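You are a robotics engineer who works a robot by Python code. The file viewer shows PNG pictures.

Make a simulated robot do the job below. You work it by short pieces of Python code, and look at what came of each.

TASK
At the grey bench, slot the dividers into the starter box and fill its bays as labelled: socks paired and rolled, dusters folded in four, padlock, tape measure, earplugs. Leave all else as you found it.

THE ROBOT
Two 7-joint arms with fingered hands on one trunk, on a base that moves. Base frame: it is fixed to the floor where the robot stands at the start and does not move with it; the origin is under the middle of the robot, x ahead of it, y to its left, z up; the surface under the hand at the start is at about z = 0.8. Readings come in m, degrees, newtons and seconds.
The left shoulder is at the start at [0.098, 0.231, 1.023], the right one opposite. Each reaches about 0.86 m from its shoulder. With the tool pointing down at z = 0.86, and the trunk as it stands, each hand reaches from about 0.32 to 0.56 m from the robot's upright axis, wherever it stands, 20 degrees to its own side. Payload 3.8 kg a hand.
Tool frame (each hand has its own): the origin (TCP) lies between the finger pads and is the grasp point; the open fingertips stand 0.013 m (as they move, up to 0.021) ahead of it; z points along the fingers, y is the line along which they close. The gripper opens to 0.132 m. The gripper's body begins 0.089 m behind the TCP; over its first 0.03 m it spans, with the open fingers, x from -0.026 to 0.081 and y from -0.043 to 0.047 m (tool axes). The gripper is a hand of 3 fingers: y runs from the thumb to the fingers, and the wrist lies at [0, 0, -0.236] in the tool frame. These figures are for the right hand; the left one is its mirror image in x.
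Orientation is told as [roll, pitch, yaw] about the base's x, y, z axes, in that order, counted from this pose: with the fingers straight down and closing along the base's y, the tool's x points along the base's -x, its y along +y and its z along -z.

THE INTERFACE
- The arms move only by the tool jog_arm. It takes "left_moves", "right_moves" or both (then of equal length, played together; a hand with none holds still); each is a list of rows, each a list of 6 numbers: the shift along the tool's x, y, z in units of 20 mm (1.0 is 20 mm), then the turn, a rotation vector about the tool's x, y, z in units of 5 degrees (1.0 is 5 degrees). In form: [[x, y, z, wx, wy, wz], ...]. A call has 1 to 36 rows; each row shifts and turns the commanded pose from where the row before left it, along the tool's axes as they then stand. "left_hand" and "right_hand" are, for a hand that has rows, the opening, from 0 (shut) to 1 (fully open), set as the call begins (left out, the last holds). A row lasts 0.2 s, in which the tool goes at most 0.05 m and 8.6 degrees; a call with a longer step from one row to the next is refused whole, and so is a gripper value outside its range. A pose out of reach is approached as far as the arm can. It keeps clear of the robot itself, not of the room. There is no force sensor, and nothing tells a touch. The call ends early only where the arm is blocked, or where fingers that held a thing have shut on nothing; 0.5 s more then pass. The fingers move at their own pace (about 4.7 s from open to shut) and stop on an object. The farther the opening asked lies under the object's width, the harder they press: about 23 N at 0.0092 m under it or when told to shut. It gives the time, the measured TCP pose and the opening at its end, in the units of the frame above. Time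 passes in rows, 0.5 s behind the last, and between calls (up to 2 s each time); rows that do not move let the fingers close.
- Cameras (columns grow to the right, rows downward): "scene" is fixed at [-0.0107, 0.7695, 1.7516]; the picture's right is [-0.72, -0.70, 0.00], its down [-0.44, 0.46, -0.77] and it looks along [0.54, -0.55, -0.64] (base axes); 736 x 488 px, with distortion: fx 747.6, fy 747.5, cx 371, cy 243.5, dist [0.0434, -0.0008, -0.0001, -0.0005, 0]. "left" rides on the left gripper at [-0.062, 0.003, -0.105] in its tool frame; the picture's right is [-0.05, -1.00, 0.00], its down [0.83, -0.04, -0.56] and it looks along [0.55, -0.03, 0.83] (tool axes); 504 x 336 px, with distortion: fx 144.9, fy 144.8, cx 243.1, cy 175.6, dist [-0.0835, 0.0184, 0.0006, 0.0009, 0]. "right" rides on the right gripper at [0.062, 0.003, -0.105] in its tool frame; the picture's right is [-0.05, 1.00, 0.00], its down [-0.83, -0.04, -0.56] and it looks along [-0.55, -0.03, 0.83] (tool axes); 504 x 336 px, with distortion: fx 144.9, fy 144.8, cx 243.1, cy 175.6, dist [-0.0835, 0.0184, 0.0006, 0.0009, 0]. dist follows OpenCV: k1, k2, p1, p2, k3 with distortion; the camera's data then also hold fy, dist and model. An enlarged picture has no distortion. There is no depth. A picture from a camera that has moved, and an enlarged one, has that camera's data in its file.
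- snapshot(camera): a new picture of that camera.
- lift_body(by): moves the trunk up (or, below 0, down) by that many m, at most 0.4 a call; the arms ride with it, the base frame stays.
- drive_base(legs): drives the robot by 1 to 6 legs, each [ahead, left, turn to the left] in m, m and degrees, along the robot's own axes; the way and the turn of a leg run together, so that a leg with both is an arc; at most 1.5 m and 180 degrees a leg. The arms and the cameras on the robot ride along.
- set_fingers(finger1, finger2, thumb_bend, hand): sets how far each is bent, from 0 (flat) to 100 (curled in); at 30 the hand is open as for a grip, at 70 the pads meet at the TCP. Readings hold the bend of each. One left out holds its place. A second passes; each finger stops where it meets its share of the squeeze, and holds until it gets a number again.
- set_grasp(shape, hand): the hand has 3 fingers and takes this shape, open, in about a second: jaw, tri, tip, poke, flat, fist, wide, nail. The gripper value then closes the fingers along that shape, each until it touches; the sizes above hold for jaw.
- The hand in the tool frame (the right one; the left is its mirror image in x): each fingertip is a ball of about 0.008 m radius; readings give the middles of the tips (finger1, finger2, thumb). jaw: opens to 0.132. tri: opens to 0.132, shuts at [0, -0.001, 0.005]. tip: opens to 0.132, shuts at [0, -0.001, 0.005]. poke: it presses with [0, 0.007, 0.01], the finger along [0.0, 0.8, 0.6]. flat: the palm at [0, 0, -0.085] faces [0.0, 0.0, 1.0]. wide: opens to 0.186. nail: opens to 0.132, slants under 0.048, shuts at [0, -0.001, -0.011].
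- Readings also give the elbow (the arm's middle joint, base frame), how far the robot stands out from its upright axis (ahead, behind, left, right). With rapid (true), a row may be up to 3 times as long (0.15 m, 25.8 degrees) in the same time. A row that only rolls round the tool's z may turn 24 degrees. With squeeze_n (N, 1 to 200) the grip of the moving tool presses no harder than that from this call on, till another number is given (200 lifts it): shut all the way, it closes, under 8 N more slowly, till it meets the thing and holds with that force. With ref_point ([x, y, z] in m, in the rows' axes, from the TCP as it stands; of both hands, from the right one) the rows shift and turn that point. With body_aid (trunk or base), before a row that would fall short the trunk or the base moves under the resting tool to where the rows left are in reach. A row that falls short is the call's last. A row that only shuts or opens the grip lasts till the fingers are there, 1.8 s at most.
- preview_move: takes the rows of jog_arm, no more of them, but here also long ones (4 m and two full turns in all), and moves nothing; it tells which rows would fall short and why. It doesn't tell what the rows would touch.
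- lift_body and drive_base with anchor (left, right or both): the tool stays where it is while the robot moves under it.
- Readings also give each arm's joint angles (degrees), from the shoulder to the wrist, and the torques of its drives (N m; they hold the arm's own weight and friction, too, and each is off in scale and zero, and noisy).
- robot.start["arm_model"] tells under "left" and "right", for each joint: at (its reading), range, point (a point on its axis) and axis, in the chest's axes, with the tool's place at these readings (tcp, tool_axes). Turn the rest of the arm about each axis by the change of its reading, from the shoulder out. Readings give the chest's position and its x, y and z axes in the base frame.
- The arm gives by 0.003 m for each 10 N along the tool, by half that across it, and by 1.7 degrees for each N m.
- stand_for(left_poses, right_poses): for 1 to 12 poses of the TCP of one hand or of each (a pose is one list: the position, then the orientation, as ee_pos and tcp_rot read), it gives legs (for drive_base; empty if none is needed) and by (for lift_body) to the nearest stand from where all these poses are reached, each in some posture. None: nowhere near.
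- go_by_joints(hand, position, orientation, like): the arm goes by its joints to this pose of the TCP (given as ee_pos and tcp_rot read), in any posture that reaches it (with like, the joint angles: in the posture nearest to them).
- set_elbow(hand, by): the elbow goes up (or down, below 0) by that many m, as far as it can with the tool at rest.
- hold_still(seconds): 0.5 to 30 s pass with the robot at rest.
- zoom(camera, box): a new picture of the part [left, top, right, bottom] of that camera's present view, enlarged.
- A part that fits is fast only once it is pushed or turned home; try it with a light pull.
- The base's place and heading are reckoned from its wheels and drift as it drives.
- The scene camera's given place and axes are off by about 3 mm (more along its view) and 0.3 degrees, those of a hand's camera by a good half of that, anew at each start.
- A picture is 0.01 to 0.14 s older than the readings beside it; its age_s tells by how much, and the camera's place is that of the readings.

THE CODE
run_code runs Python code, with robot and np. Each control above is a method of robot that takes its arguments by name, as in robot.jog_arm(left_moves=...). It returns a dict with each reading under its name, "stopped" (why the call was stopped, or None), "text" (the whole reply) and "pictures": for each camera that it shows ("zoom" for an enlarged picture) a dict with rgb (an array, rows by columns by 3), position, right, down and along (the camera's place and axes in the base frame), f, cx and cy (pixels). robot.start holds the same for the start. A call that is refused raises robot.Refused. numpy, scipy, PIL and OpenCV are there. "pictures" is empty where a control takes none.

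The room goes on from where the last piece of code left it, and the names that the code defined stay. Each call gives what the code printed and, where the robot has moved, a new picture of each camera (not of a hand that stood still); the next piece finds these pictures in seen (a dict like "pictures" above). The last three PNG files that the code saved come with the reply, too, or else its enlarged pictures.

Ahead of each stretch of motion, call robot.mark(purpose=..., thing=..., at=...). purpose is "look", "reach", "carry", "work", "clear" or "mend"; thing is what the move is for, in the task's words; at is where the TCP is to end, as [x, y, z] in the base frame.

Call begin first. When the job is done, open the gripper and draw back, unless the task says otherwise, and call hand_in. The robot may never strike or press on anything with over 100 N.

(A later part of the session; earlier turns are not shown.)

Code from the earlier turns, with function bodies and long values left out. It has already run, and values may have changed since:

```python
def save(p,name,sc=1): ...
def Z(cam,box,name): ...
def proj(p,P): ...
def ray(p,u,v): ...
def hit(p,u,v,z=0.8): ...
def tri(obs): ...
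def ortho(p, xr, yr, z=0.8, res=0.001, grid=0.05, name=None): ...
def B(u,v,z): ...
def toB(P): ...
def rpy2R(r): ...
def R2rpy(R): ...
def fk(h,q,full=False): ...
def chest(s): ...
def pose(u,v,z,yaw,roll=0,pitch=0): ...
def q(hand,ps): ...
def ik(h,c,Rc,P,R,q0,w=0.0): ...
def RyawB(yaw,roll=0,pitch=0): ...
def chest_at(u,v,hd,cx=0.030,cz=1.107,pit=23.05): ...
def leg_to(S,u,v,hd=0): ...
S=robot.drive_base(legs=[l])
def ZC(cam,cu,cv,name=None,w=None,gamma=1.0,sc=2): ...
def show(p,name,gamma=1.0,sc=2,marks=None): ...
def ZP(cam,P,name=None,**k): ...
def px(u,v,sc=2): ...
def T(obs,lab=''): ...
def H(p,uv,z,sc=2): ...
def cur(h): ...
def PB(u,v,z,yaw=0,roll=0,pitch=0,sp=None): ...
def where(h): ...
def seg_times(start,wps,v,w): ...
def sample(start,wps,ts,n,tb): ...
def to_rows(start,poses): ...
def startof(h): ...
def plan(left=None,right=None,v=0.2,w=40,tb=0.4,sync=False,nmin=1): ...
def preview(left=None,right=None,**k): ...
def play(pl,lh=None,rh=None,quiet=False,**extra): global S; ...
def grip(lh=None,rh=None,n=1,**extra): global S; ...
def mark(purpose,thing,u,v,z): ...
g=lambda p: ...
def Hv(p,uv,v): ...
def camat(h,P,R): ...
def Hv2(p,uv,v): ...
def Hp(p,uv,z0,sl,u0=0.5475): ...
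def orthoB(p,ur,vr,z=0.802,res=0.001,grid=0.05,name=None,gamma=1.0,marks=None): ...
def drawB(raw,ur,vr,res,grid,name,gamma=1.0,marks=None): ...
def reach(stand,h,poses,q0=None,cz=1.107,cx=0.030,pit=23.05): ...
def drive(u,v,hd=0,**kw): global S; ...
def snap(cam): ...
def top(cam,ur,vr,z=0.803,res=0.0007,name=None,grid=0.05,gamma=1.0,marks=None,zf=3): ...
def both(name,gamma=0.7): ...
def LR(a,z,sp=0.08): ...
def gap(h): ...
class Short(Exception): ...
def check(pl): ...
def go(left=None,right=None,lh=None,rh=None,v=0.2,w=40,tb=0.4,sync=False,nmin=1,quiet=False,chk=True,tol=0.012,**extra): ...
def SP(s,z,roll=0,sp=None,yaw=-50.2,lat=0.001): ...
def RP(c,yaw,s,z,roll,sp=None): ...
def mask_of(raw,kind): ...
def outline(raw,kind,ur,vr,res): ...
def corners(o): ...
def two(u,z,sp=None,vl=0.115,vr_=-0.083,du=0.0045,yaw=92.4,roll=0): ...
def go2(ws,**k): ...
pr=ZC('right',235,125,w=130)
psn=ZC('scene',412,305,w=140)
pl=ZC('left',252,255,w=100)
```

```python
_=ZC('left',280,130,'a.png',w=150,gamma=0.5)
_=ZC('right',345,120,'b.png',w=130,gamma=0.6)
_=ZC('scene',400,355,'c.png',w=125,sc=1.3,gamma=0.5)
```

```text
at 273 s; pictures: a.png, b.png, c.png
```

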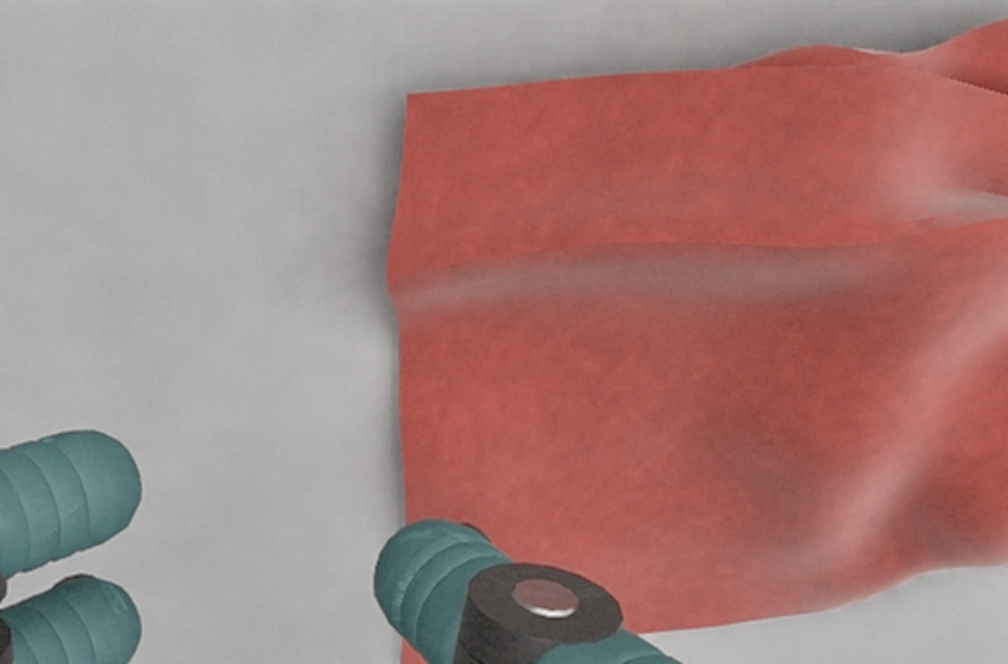

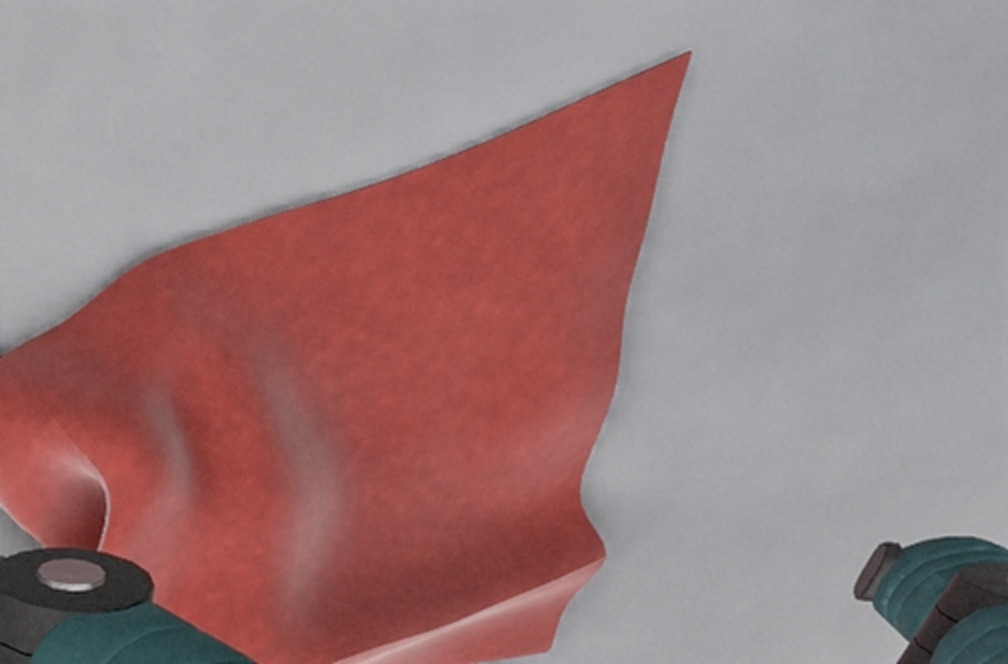

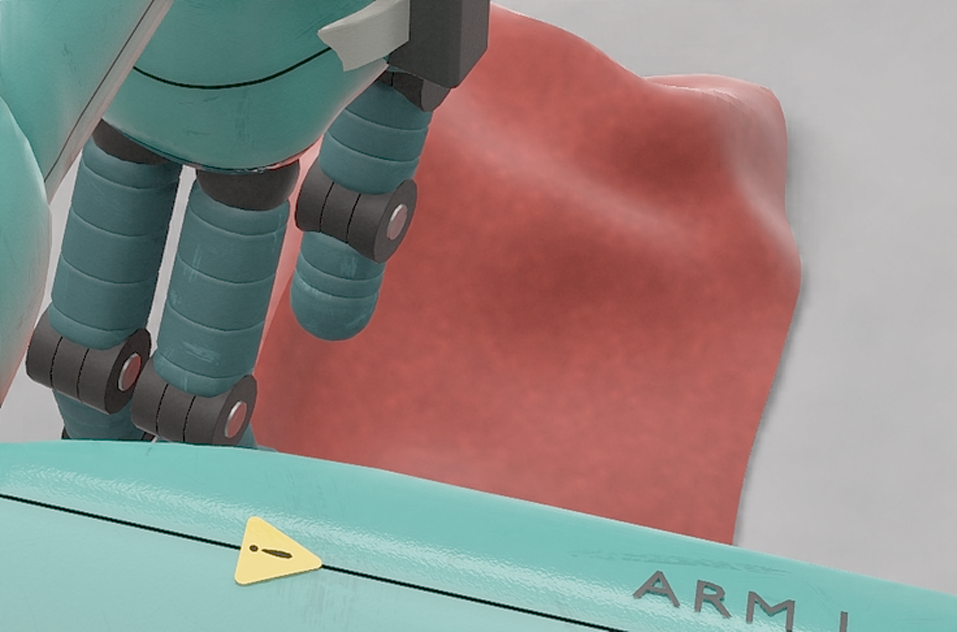

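```python
mark('reach','red duster',0.552,0.039,0.812)
go(left=[PB(0.552,0.042,0.84,9,sp=0.1),PB(0.552,0.039,0.810,9,sp=0.04)],lh=0.27)
grip(lh=0)
print(gap('left'))
_=ZC('left',243,160,'a.png',w=170,gamma=0.6)
mark('carry','red duster',0.49,1.14,0.83)
go(left=[PB(0.552,0.036,0.86,9,sp=0.06),PB(0.555,0.01,0.92,6,sp=0.08)])
print(gap('left'))
_=ZC('left',243,150,'b.png',w=200,gamma=0.6)
_=ZP('right',B(0.55,0.0,0.86),'c.png',w=200,gamma=0.6)
```

```text
left [ 0.5521  0.0374  0.8148 -0.3     0.1     9.    ] err mm [ 0.1 -1.6  4.8] deg [-0.3  0.1  0. ] grip 0.0359 t 275.5
left [ 0.5525  0.0371  0.8148 -0.2     0.      9.    ] grip 0.0024 [72.0, 73.0, 67.0] None
[0.0153 0.0138]
left [ 0.5548  0.0095  0.9207 -0.1     0.1     6.2   ] err mm [-0.2 -0.5  0.7] deg [-0.1  0.1  0.2] grip 0.0011 t 280.7
[0.0117 0.0116]
at 281 s; pictures: scene, left, a.png, b.png, c.png
```

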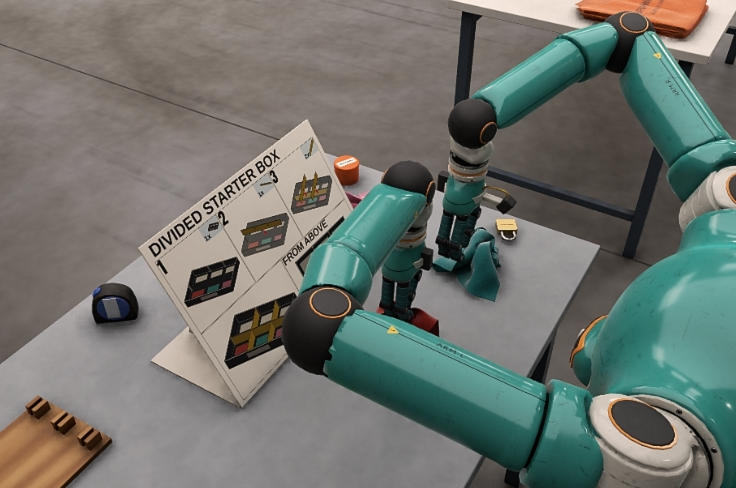

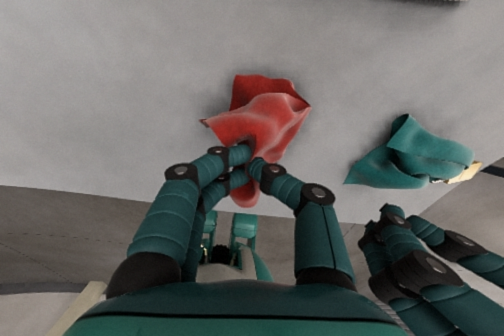

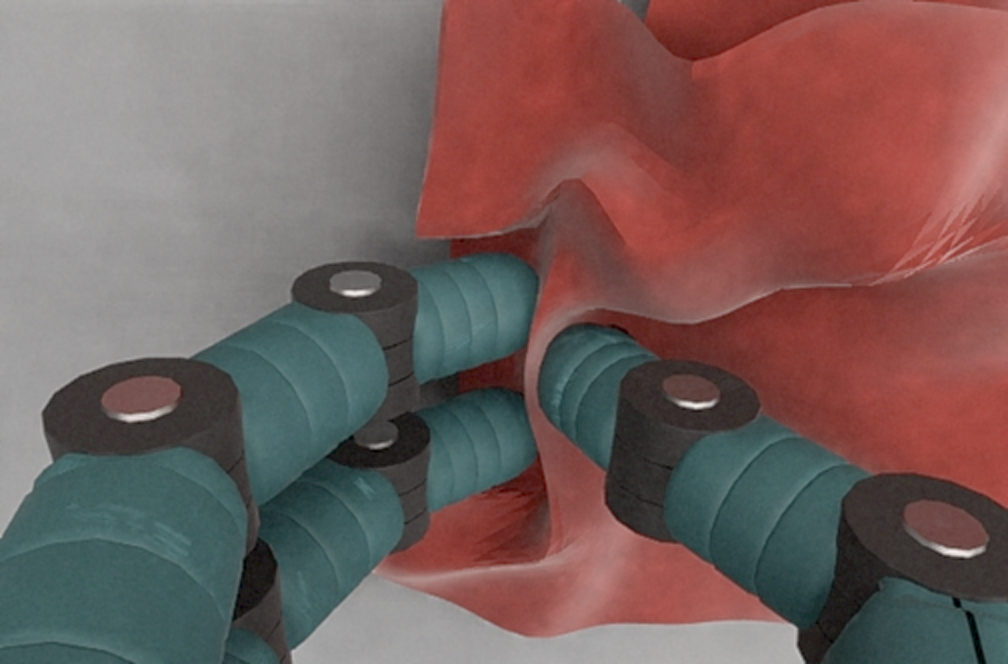

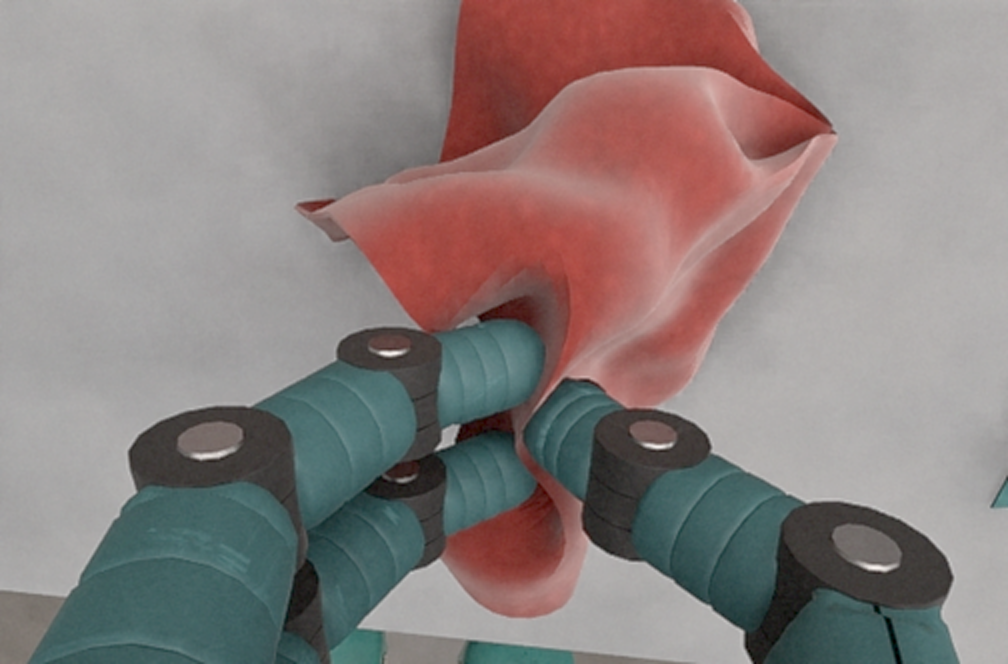

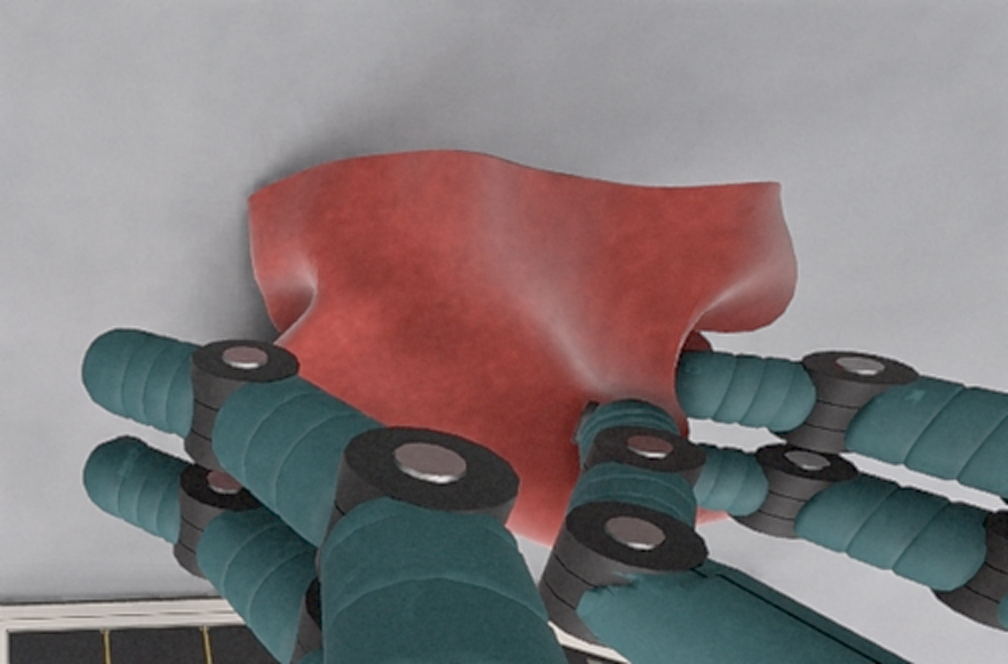

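```python
go(left=[PB(0.555,0.0,1.0,3,sp=0.1),PB(0.55,0.02,1.07,0,sp=0.1)],right=[PB(0.53,-0.22,0.97,80,pitch=-25)],w=45,tb=0.6)
print(gap('left'))
robot.hold_still(seconds=1.0)
_=ZC('left',243,150,'b.png',w=200,gamma=0.6)
_=ZP('right',B(0.55,0.02,0.95),'c.png',w=200,gamma=0.6)
_=ZP('scene',B(0.55,0.02,0.95),'a.png',w=200,gamma=0.6,sc=1.3)
```

```text
left [ 0.5492  0.0195  1.0707 -0.1     0.1    -0.2   ] err mm [-0.8 -0.5  0.7] deg [-0.1  0.1 -0.2] grip 0.0011 t 284.2
right [  0.5304  -0.2212   0.97    -0.1    -25.      80.2   ] err mm [ 0.4 -1.2  0. ] deg [-0.  -0.1  0.2] grip 0.0203 t 284.2
[0.0117 0.0116]
at 286 s; pictures: scene, right, left, b.png, c.png, a.png
```

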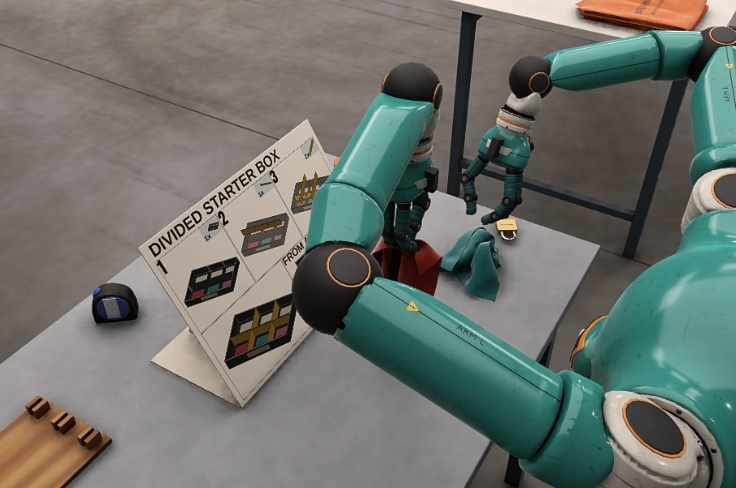

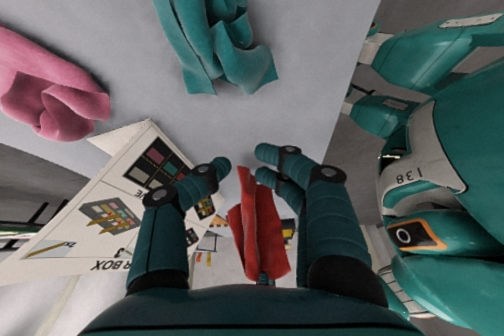

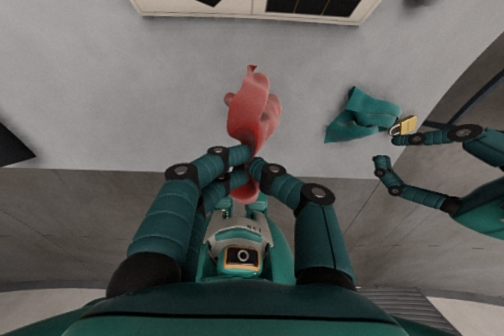

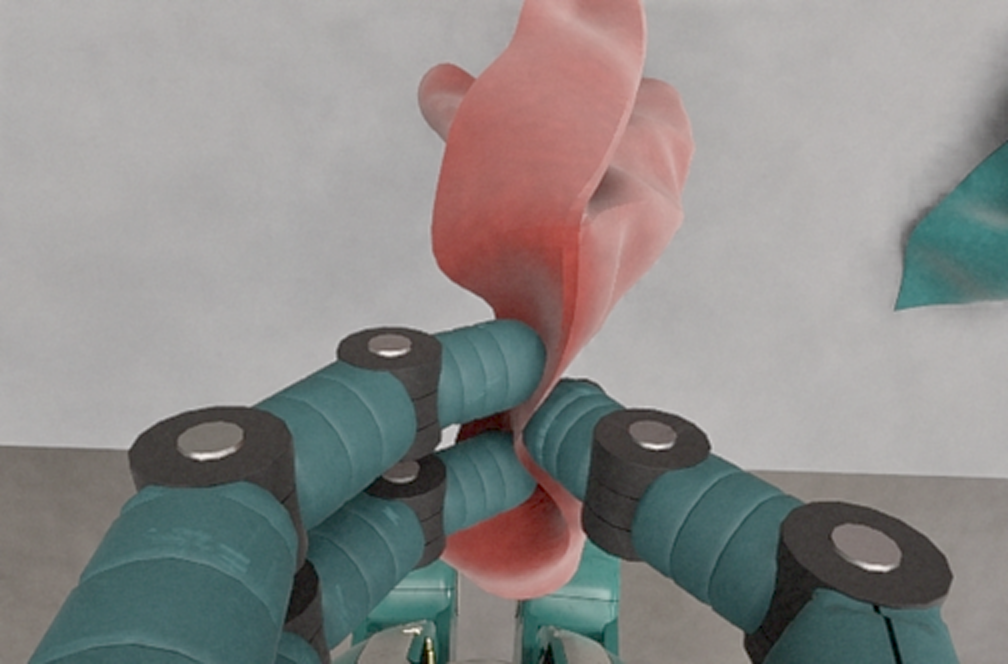

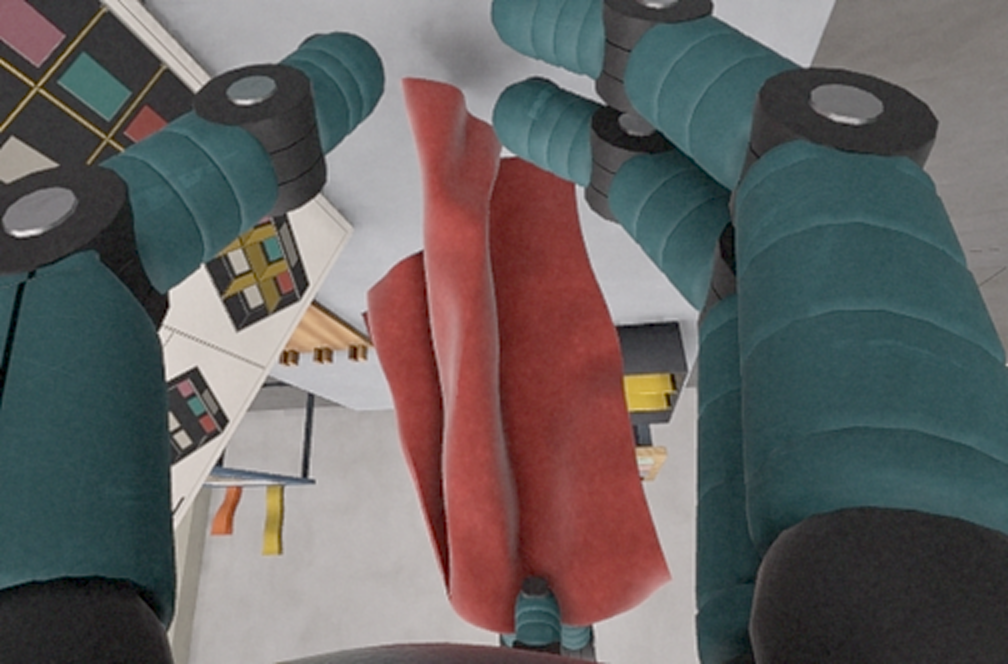

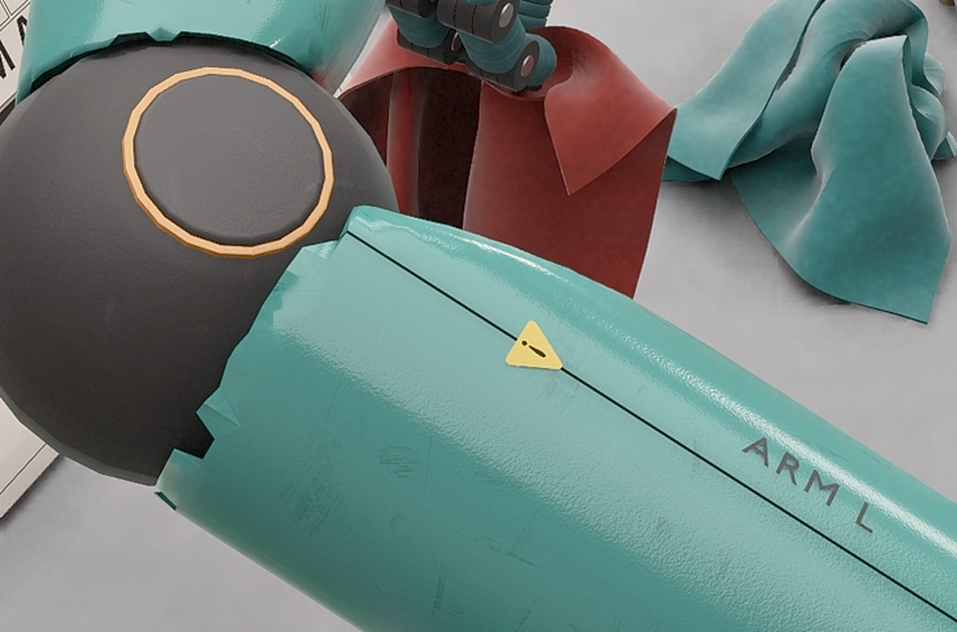

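```python
mark('mend','red duster',0.53,-0.04,0.825)
go(left=[PB(0.53,0.20,1.075,0,sp=0.12),PB(0.53,0.20,1.04,0,sp=0.08),PB(0.53,0.13,0.96,0,sp=0.1),PB(0.53,0.04,0.875,0,roll=8,sp=0.1),PB(0.53,-0.03,0.828,0,roll=20,sp=0.08)],right=[PB(0.52,-0.27,0.97,70,pitch=-15)],tb=0.7)
go(left=[PB(0.53,-0.033,0.829,0,roll=20,sp=0.01)],lh=0.15,nmin=5)
go(left=[PB(0.53,-0.05,0.845,0,roll=18,sp=0.06),PB(0.53,-0.04,0.90,0,roll=8,sp=0.1),PB(0.56,0.12,0.94,0,sp=0.15)],lh=0.3)
_=top('left',(0.36,0.72),(-0.15,0.3),z=0.805,res=0.0005,name='a.png')
_=top('right',(0.36,0.72),(-0.15,0.3),z=0.805,res=0.0005,name='b.png')
```

```text
left [ 0.5295 -0.0303  0.8281 19.7    -0.3     0.2   ] err mm [-0.5 -0.3  0.1] deg [-0.3 -0.3  0.2] grip 0.0011 t 293.0
right [  0.5202  -0.2702   0.9703   0.     -15.2     70.2   ] err mm [ 0.2 -0.2  0.3] deg [ 0.2 -0.1  0.2] grip 0.0203 t 293.0
left [ 0.5289 -0.034   0.829  20.1     0.      0.1   ] err mm [-1.1 -1.   0. ] deg [0.1 0.  0.1] grip 0.0197 t 294.9
left [0.5592 0.1197 0.9406 0.     0.     0.1   ] err mm [-0.8 -0.3  0.6] deg [0.  0.  0.1] grip 0.0386 t 297.9
at 298 s; pictures: scene, right, left, a.png, b.png
```

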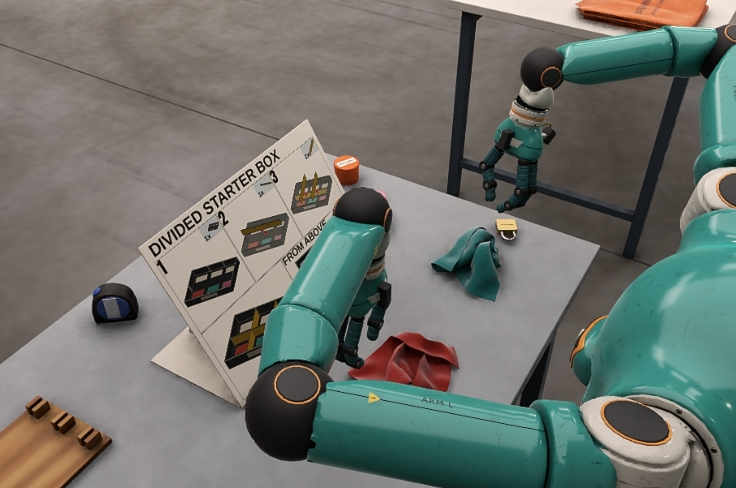

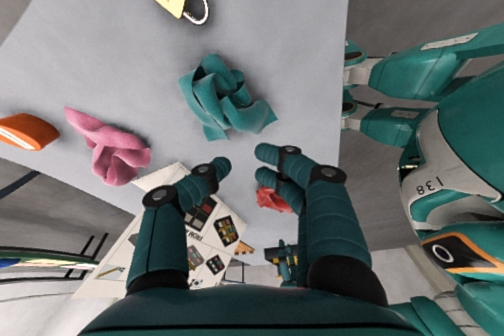

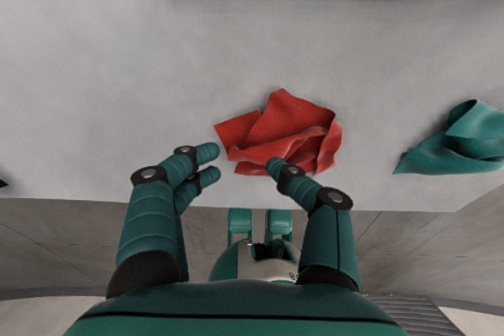

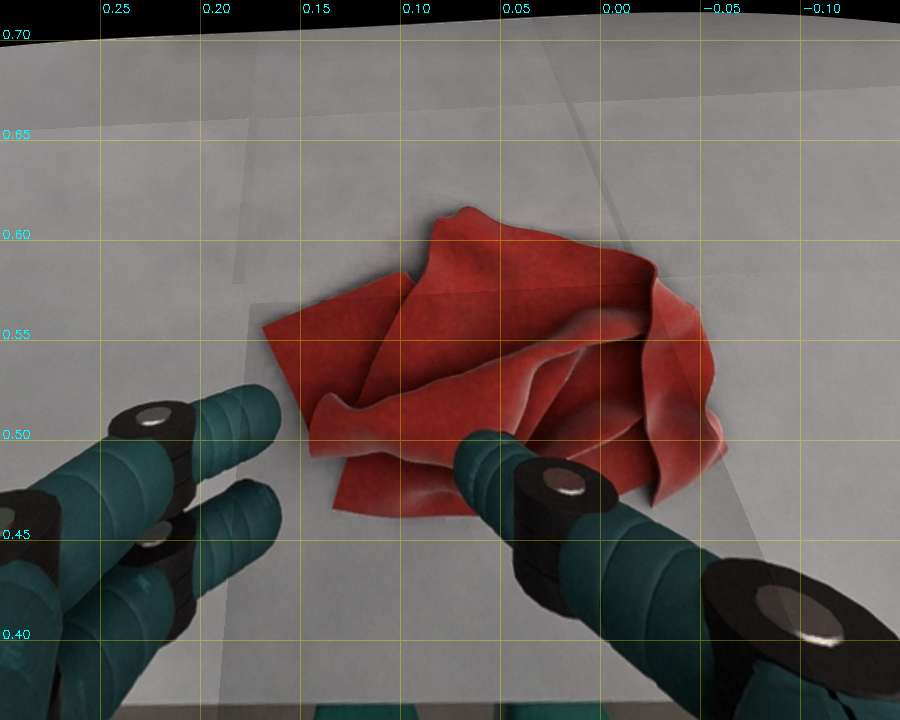

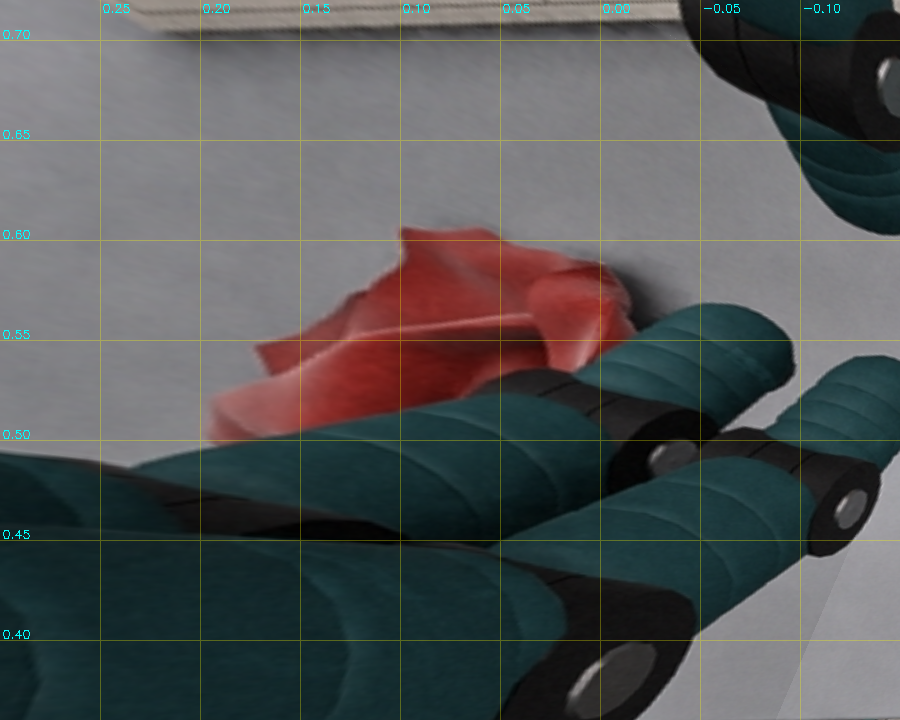

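```python
import inspect
print(S.keys())
print(where('left'),where('right'))
```

```text
dict_keys(['stopped', 'text', 't', 'left_ee_pos', 'left_tcp_rot', 'left_gripper_width', 'left_shape', 'left_bend', 'left_fingertips', 'left_joint angles', 'left_joint torques', 'left_elbow', 'right_ee_pos', 'right_tcp_rot', 'right_gripper_width', 'right_shape', 'right_bend', 'right_fingertips', 'right_joint angles', 'right_joint torques', 'right_elbow', "left joints allow a turn about the tool's z of", 'trunk travel left (down, up)', 'robot x, y, heading', 'stands out', 'chest position', 'chest axes', 'pictures'])
[0.5592 0.1197 0.9406 0.     0.     0.1   ] [  0.5203  -0.2707   0.9702   0.     -15.2     70.2   ]
at 298 s; pictures: none, as the robot has not moved
```

```python
r=top('left',(0.40,0.70),(-0.12,0.24),z=0.805,res=0.0004,name='tl.png',grid=0.05,gamma=0.8)
r2=top('scene',(0.40,0.70),(-0.12,0.24),z=0.805,res=0.0004,name='ts.png',grid=0.05,gamma=0.8)
show(snap('scene'),'sc.png')
print(type(r))
```

```text
<class 'numpy.ndarray'>
at 298 s; pictures: tl.png, ts.png, sc.png
```

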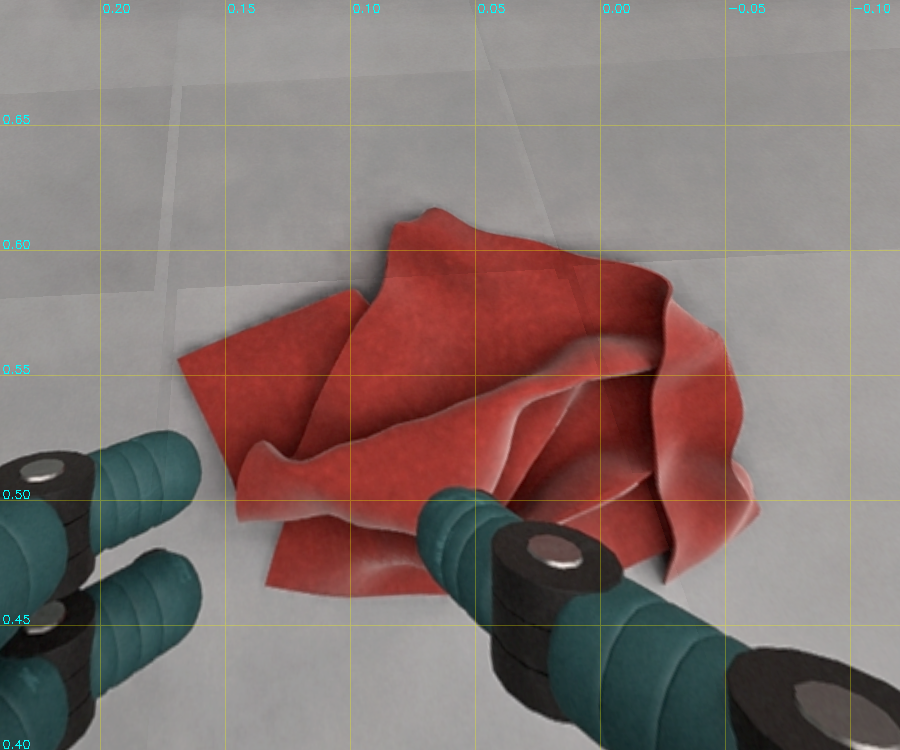

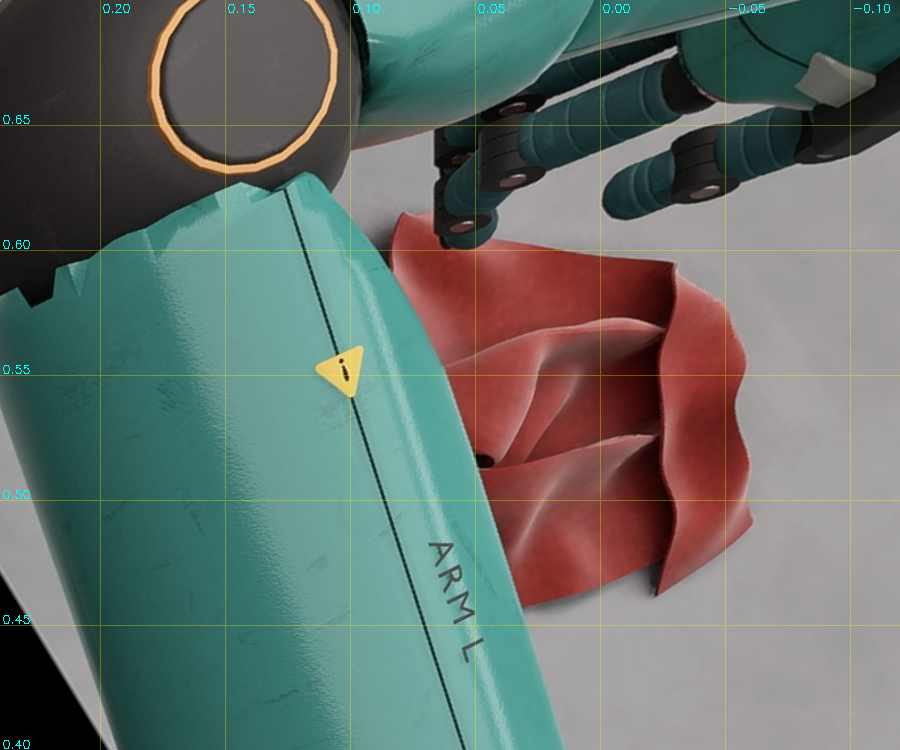

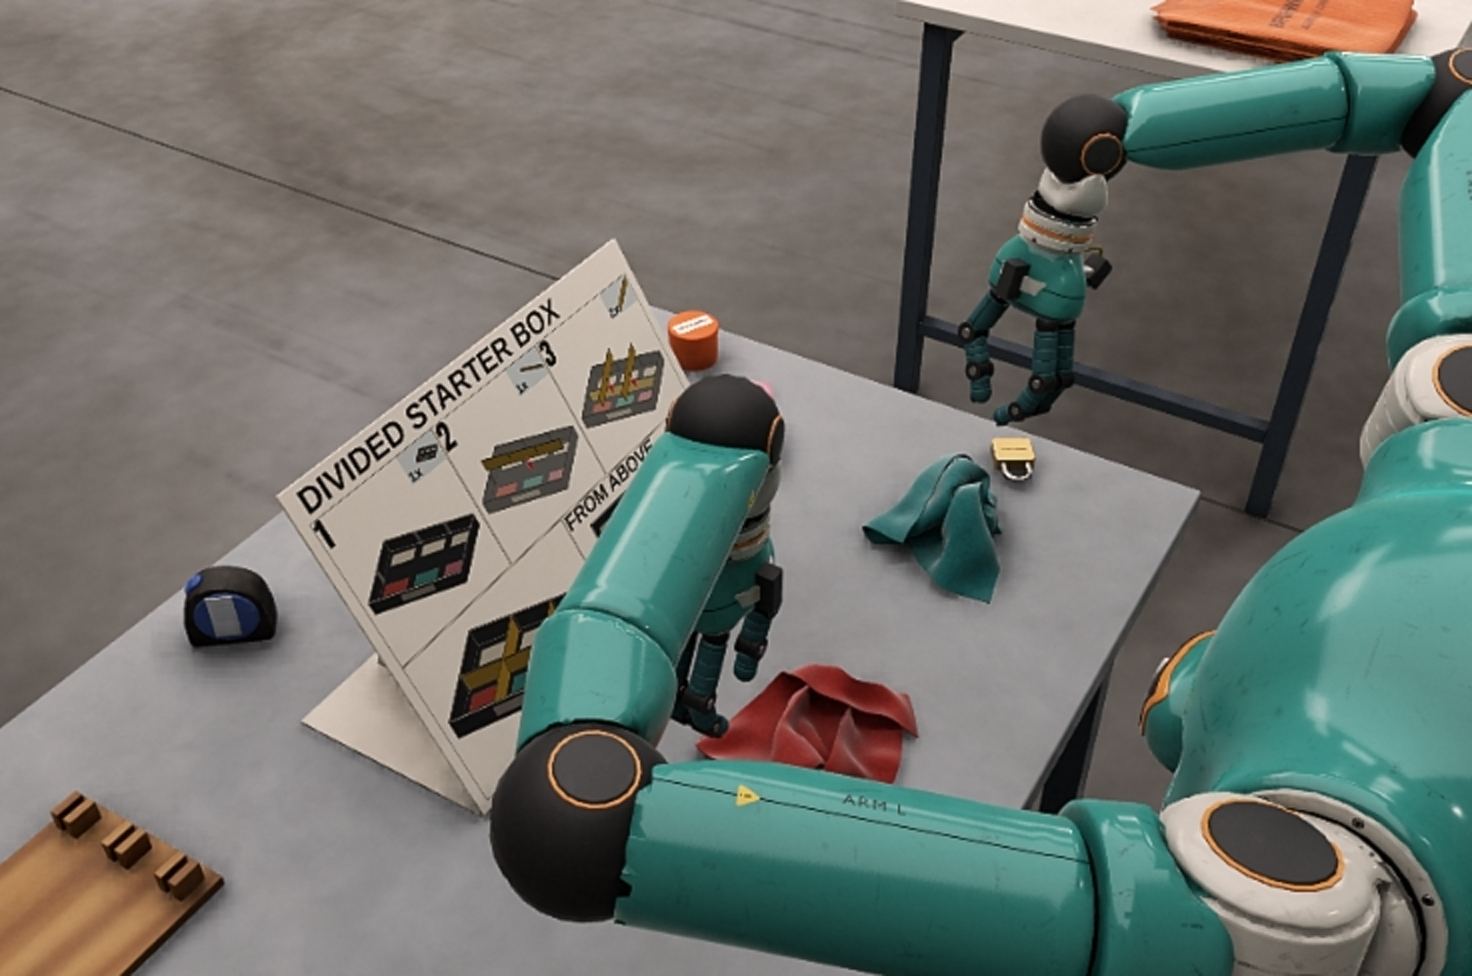

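```python
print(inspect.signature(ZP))
pa=ZP('right',B(0.50,-0.03,0.81),'ra.png',w=80,gamma=0.8)
pl=ZP('left',B(0.50,-0.03,0.81),'la.png',w=80,gamma=0.8)
pb=ZP('left',B(0.59,0.07,0.81),'lb.png',w=80,gamma=0.8)
print(type(pa), g(pa) if isinstance(pa,dict) else None)
```

```text
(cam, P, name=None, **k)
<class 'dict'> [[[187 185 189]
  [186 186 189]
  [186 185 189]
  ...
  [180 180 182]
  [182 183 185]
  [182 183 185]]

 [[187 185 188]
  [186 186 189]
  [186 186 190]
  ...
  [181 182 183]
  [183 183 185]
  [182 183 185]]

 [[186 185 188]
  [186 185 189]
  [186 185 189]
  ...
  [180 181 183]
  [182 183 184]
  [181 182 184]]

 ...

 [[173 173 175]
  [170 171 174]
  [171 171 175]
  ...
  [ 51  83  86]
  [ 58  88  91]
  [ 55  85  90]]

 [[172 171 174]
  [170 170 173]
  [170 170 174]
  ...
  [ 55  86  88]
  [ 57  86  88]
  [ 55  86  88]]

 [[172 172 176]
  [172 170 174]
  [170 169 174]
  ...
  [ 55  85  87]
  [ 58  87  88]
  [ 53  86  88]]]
at 298 s; pictures: ra.png, la.png, lb.png
```

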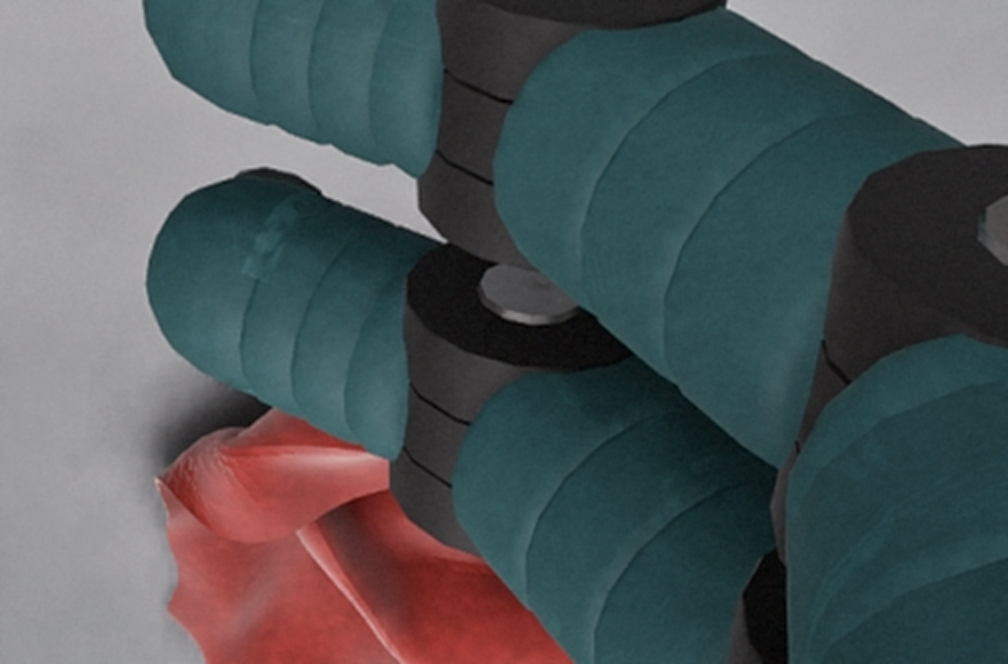

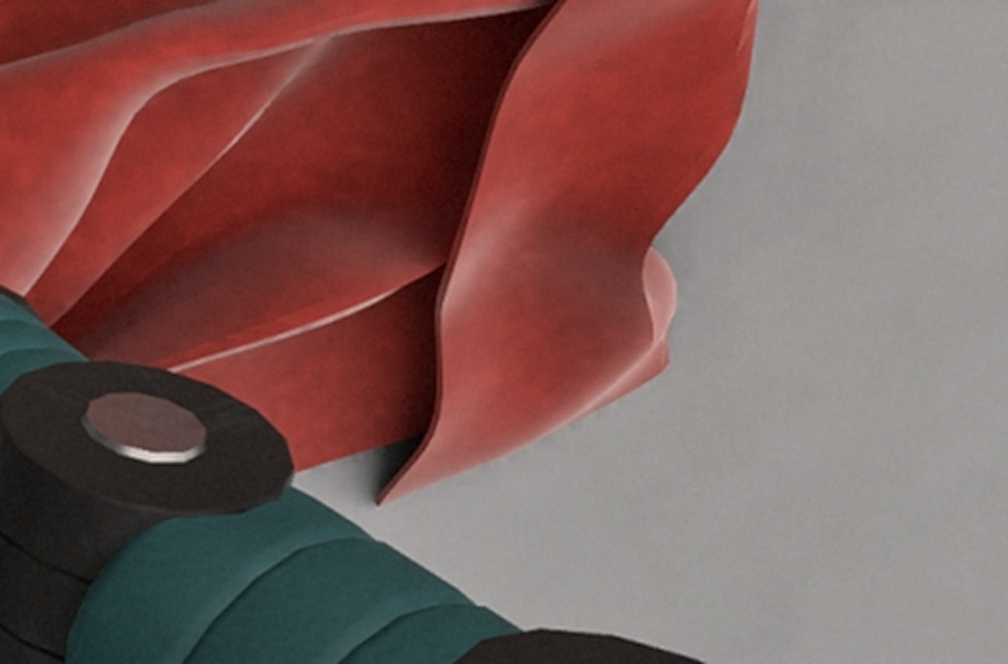

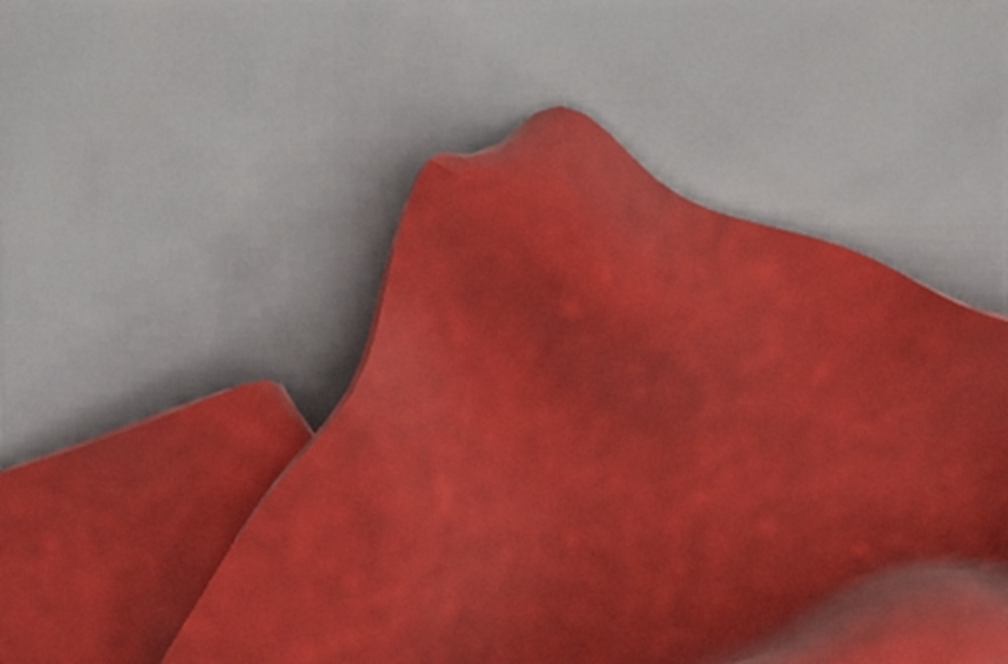

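```python
ps=ZP('scene',B(0.55,0.03,0.81),'sa.png',w=130,gamma=0.8)
pr=ZP('right',B(0.58,0.07,0.81),'rb.png',w=90,gamma=0.8)
show(snap('right'),'r.png',gamma=0.8)
```

```text
at 298 s; pictures: sa.png, rb.png, r.png
```

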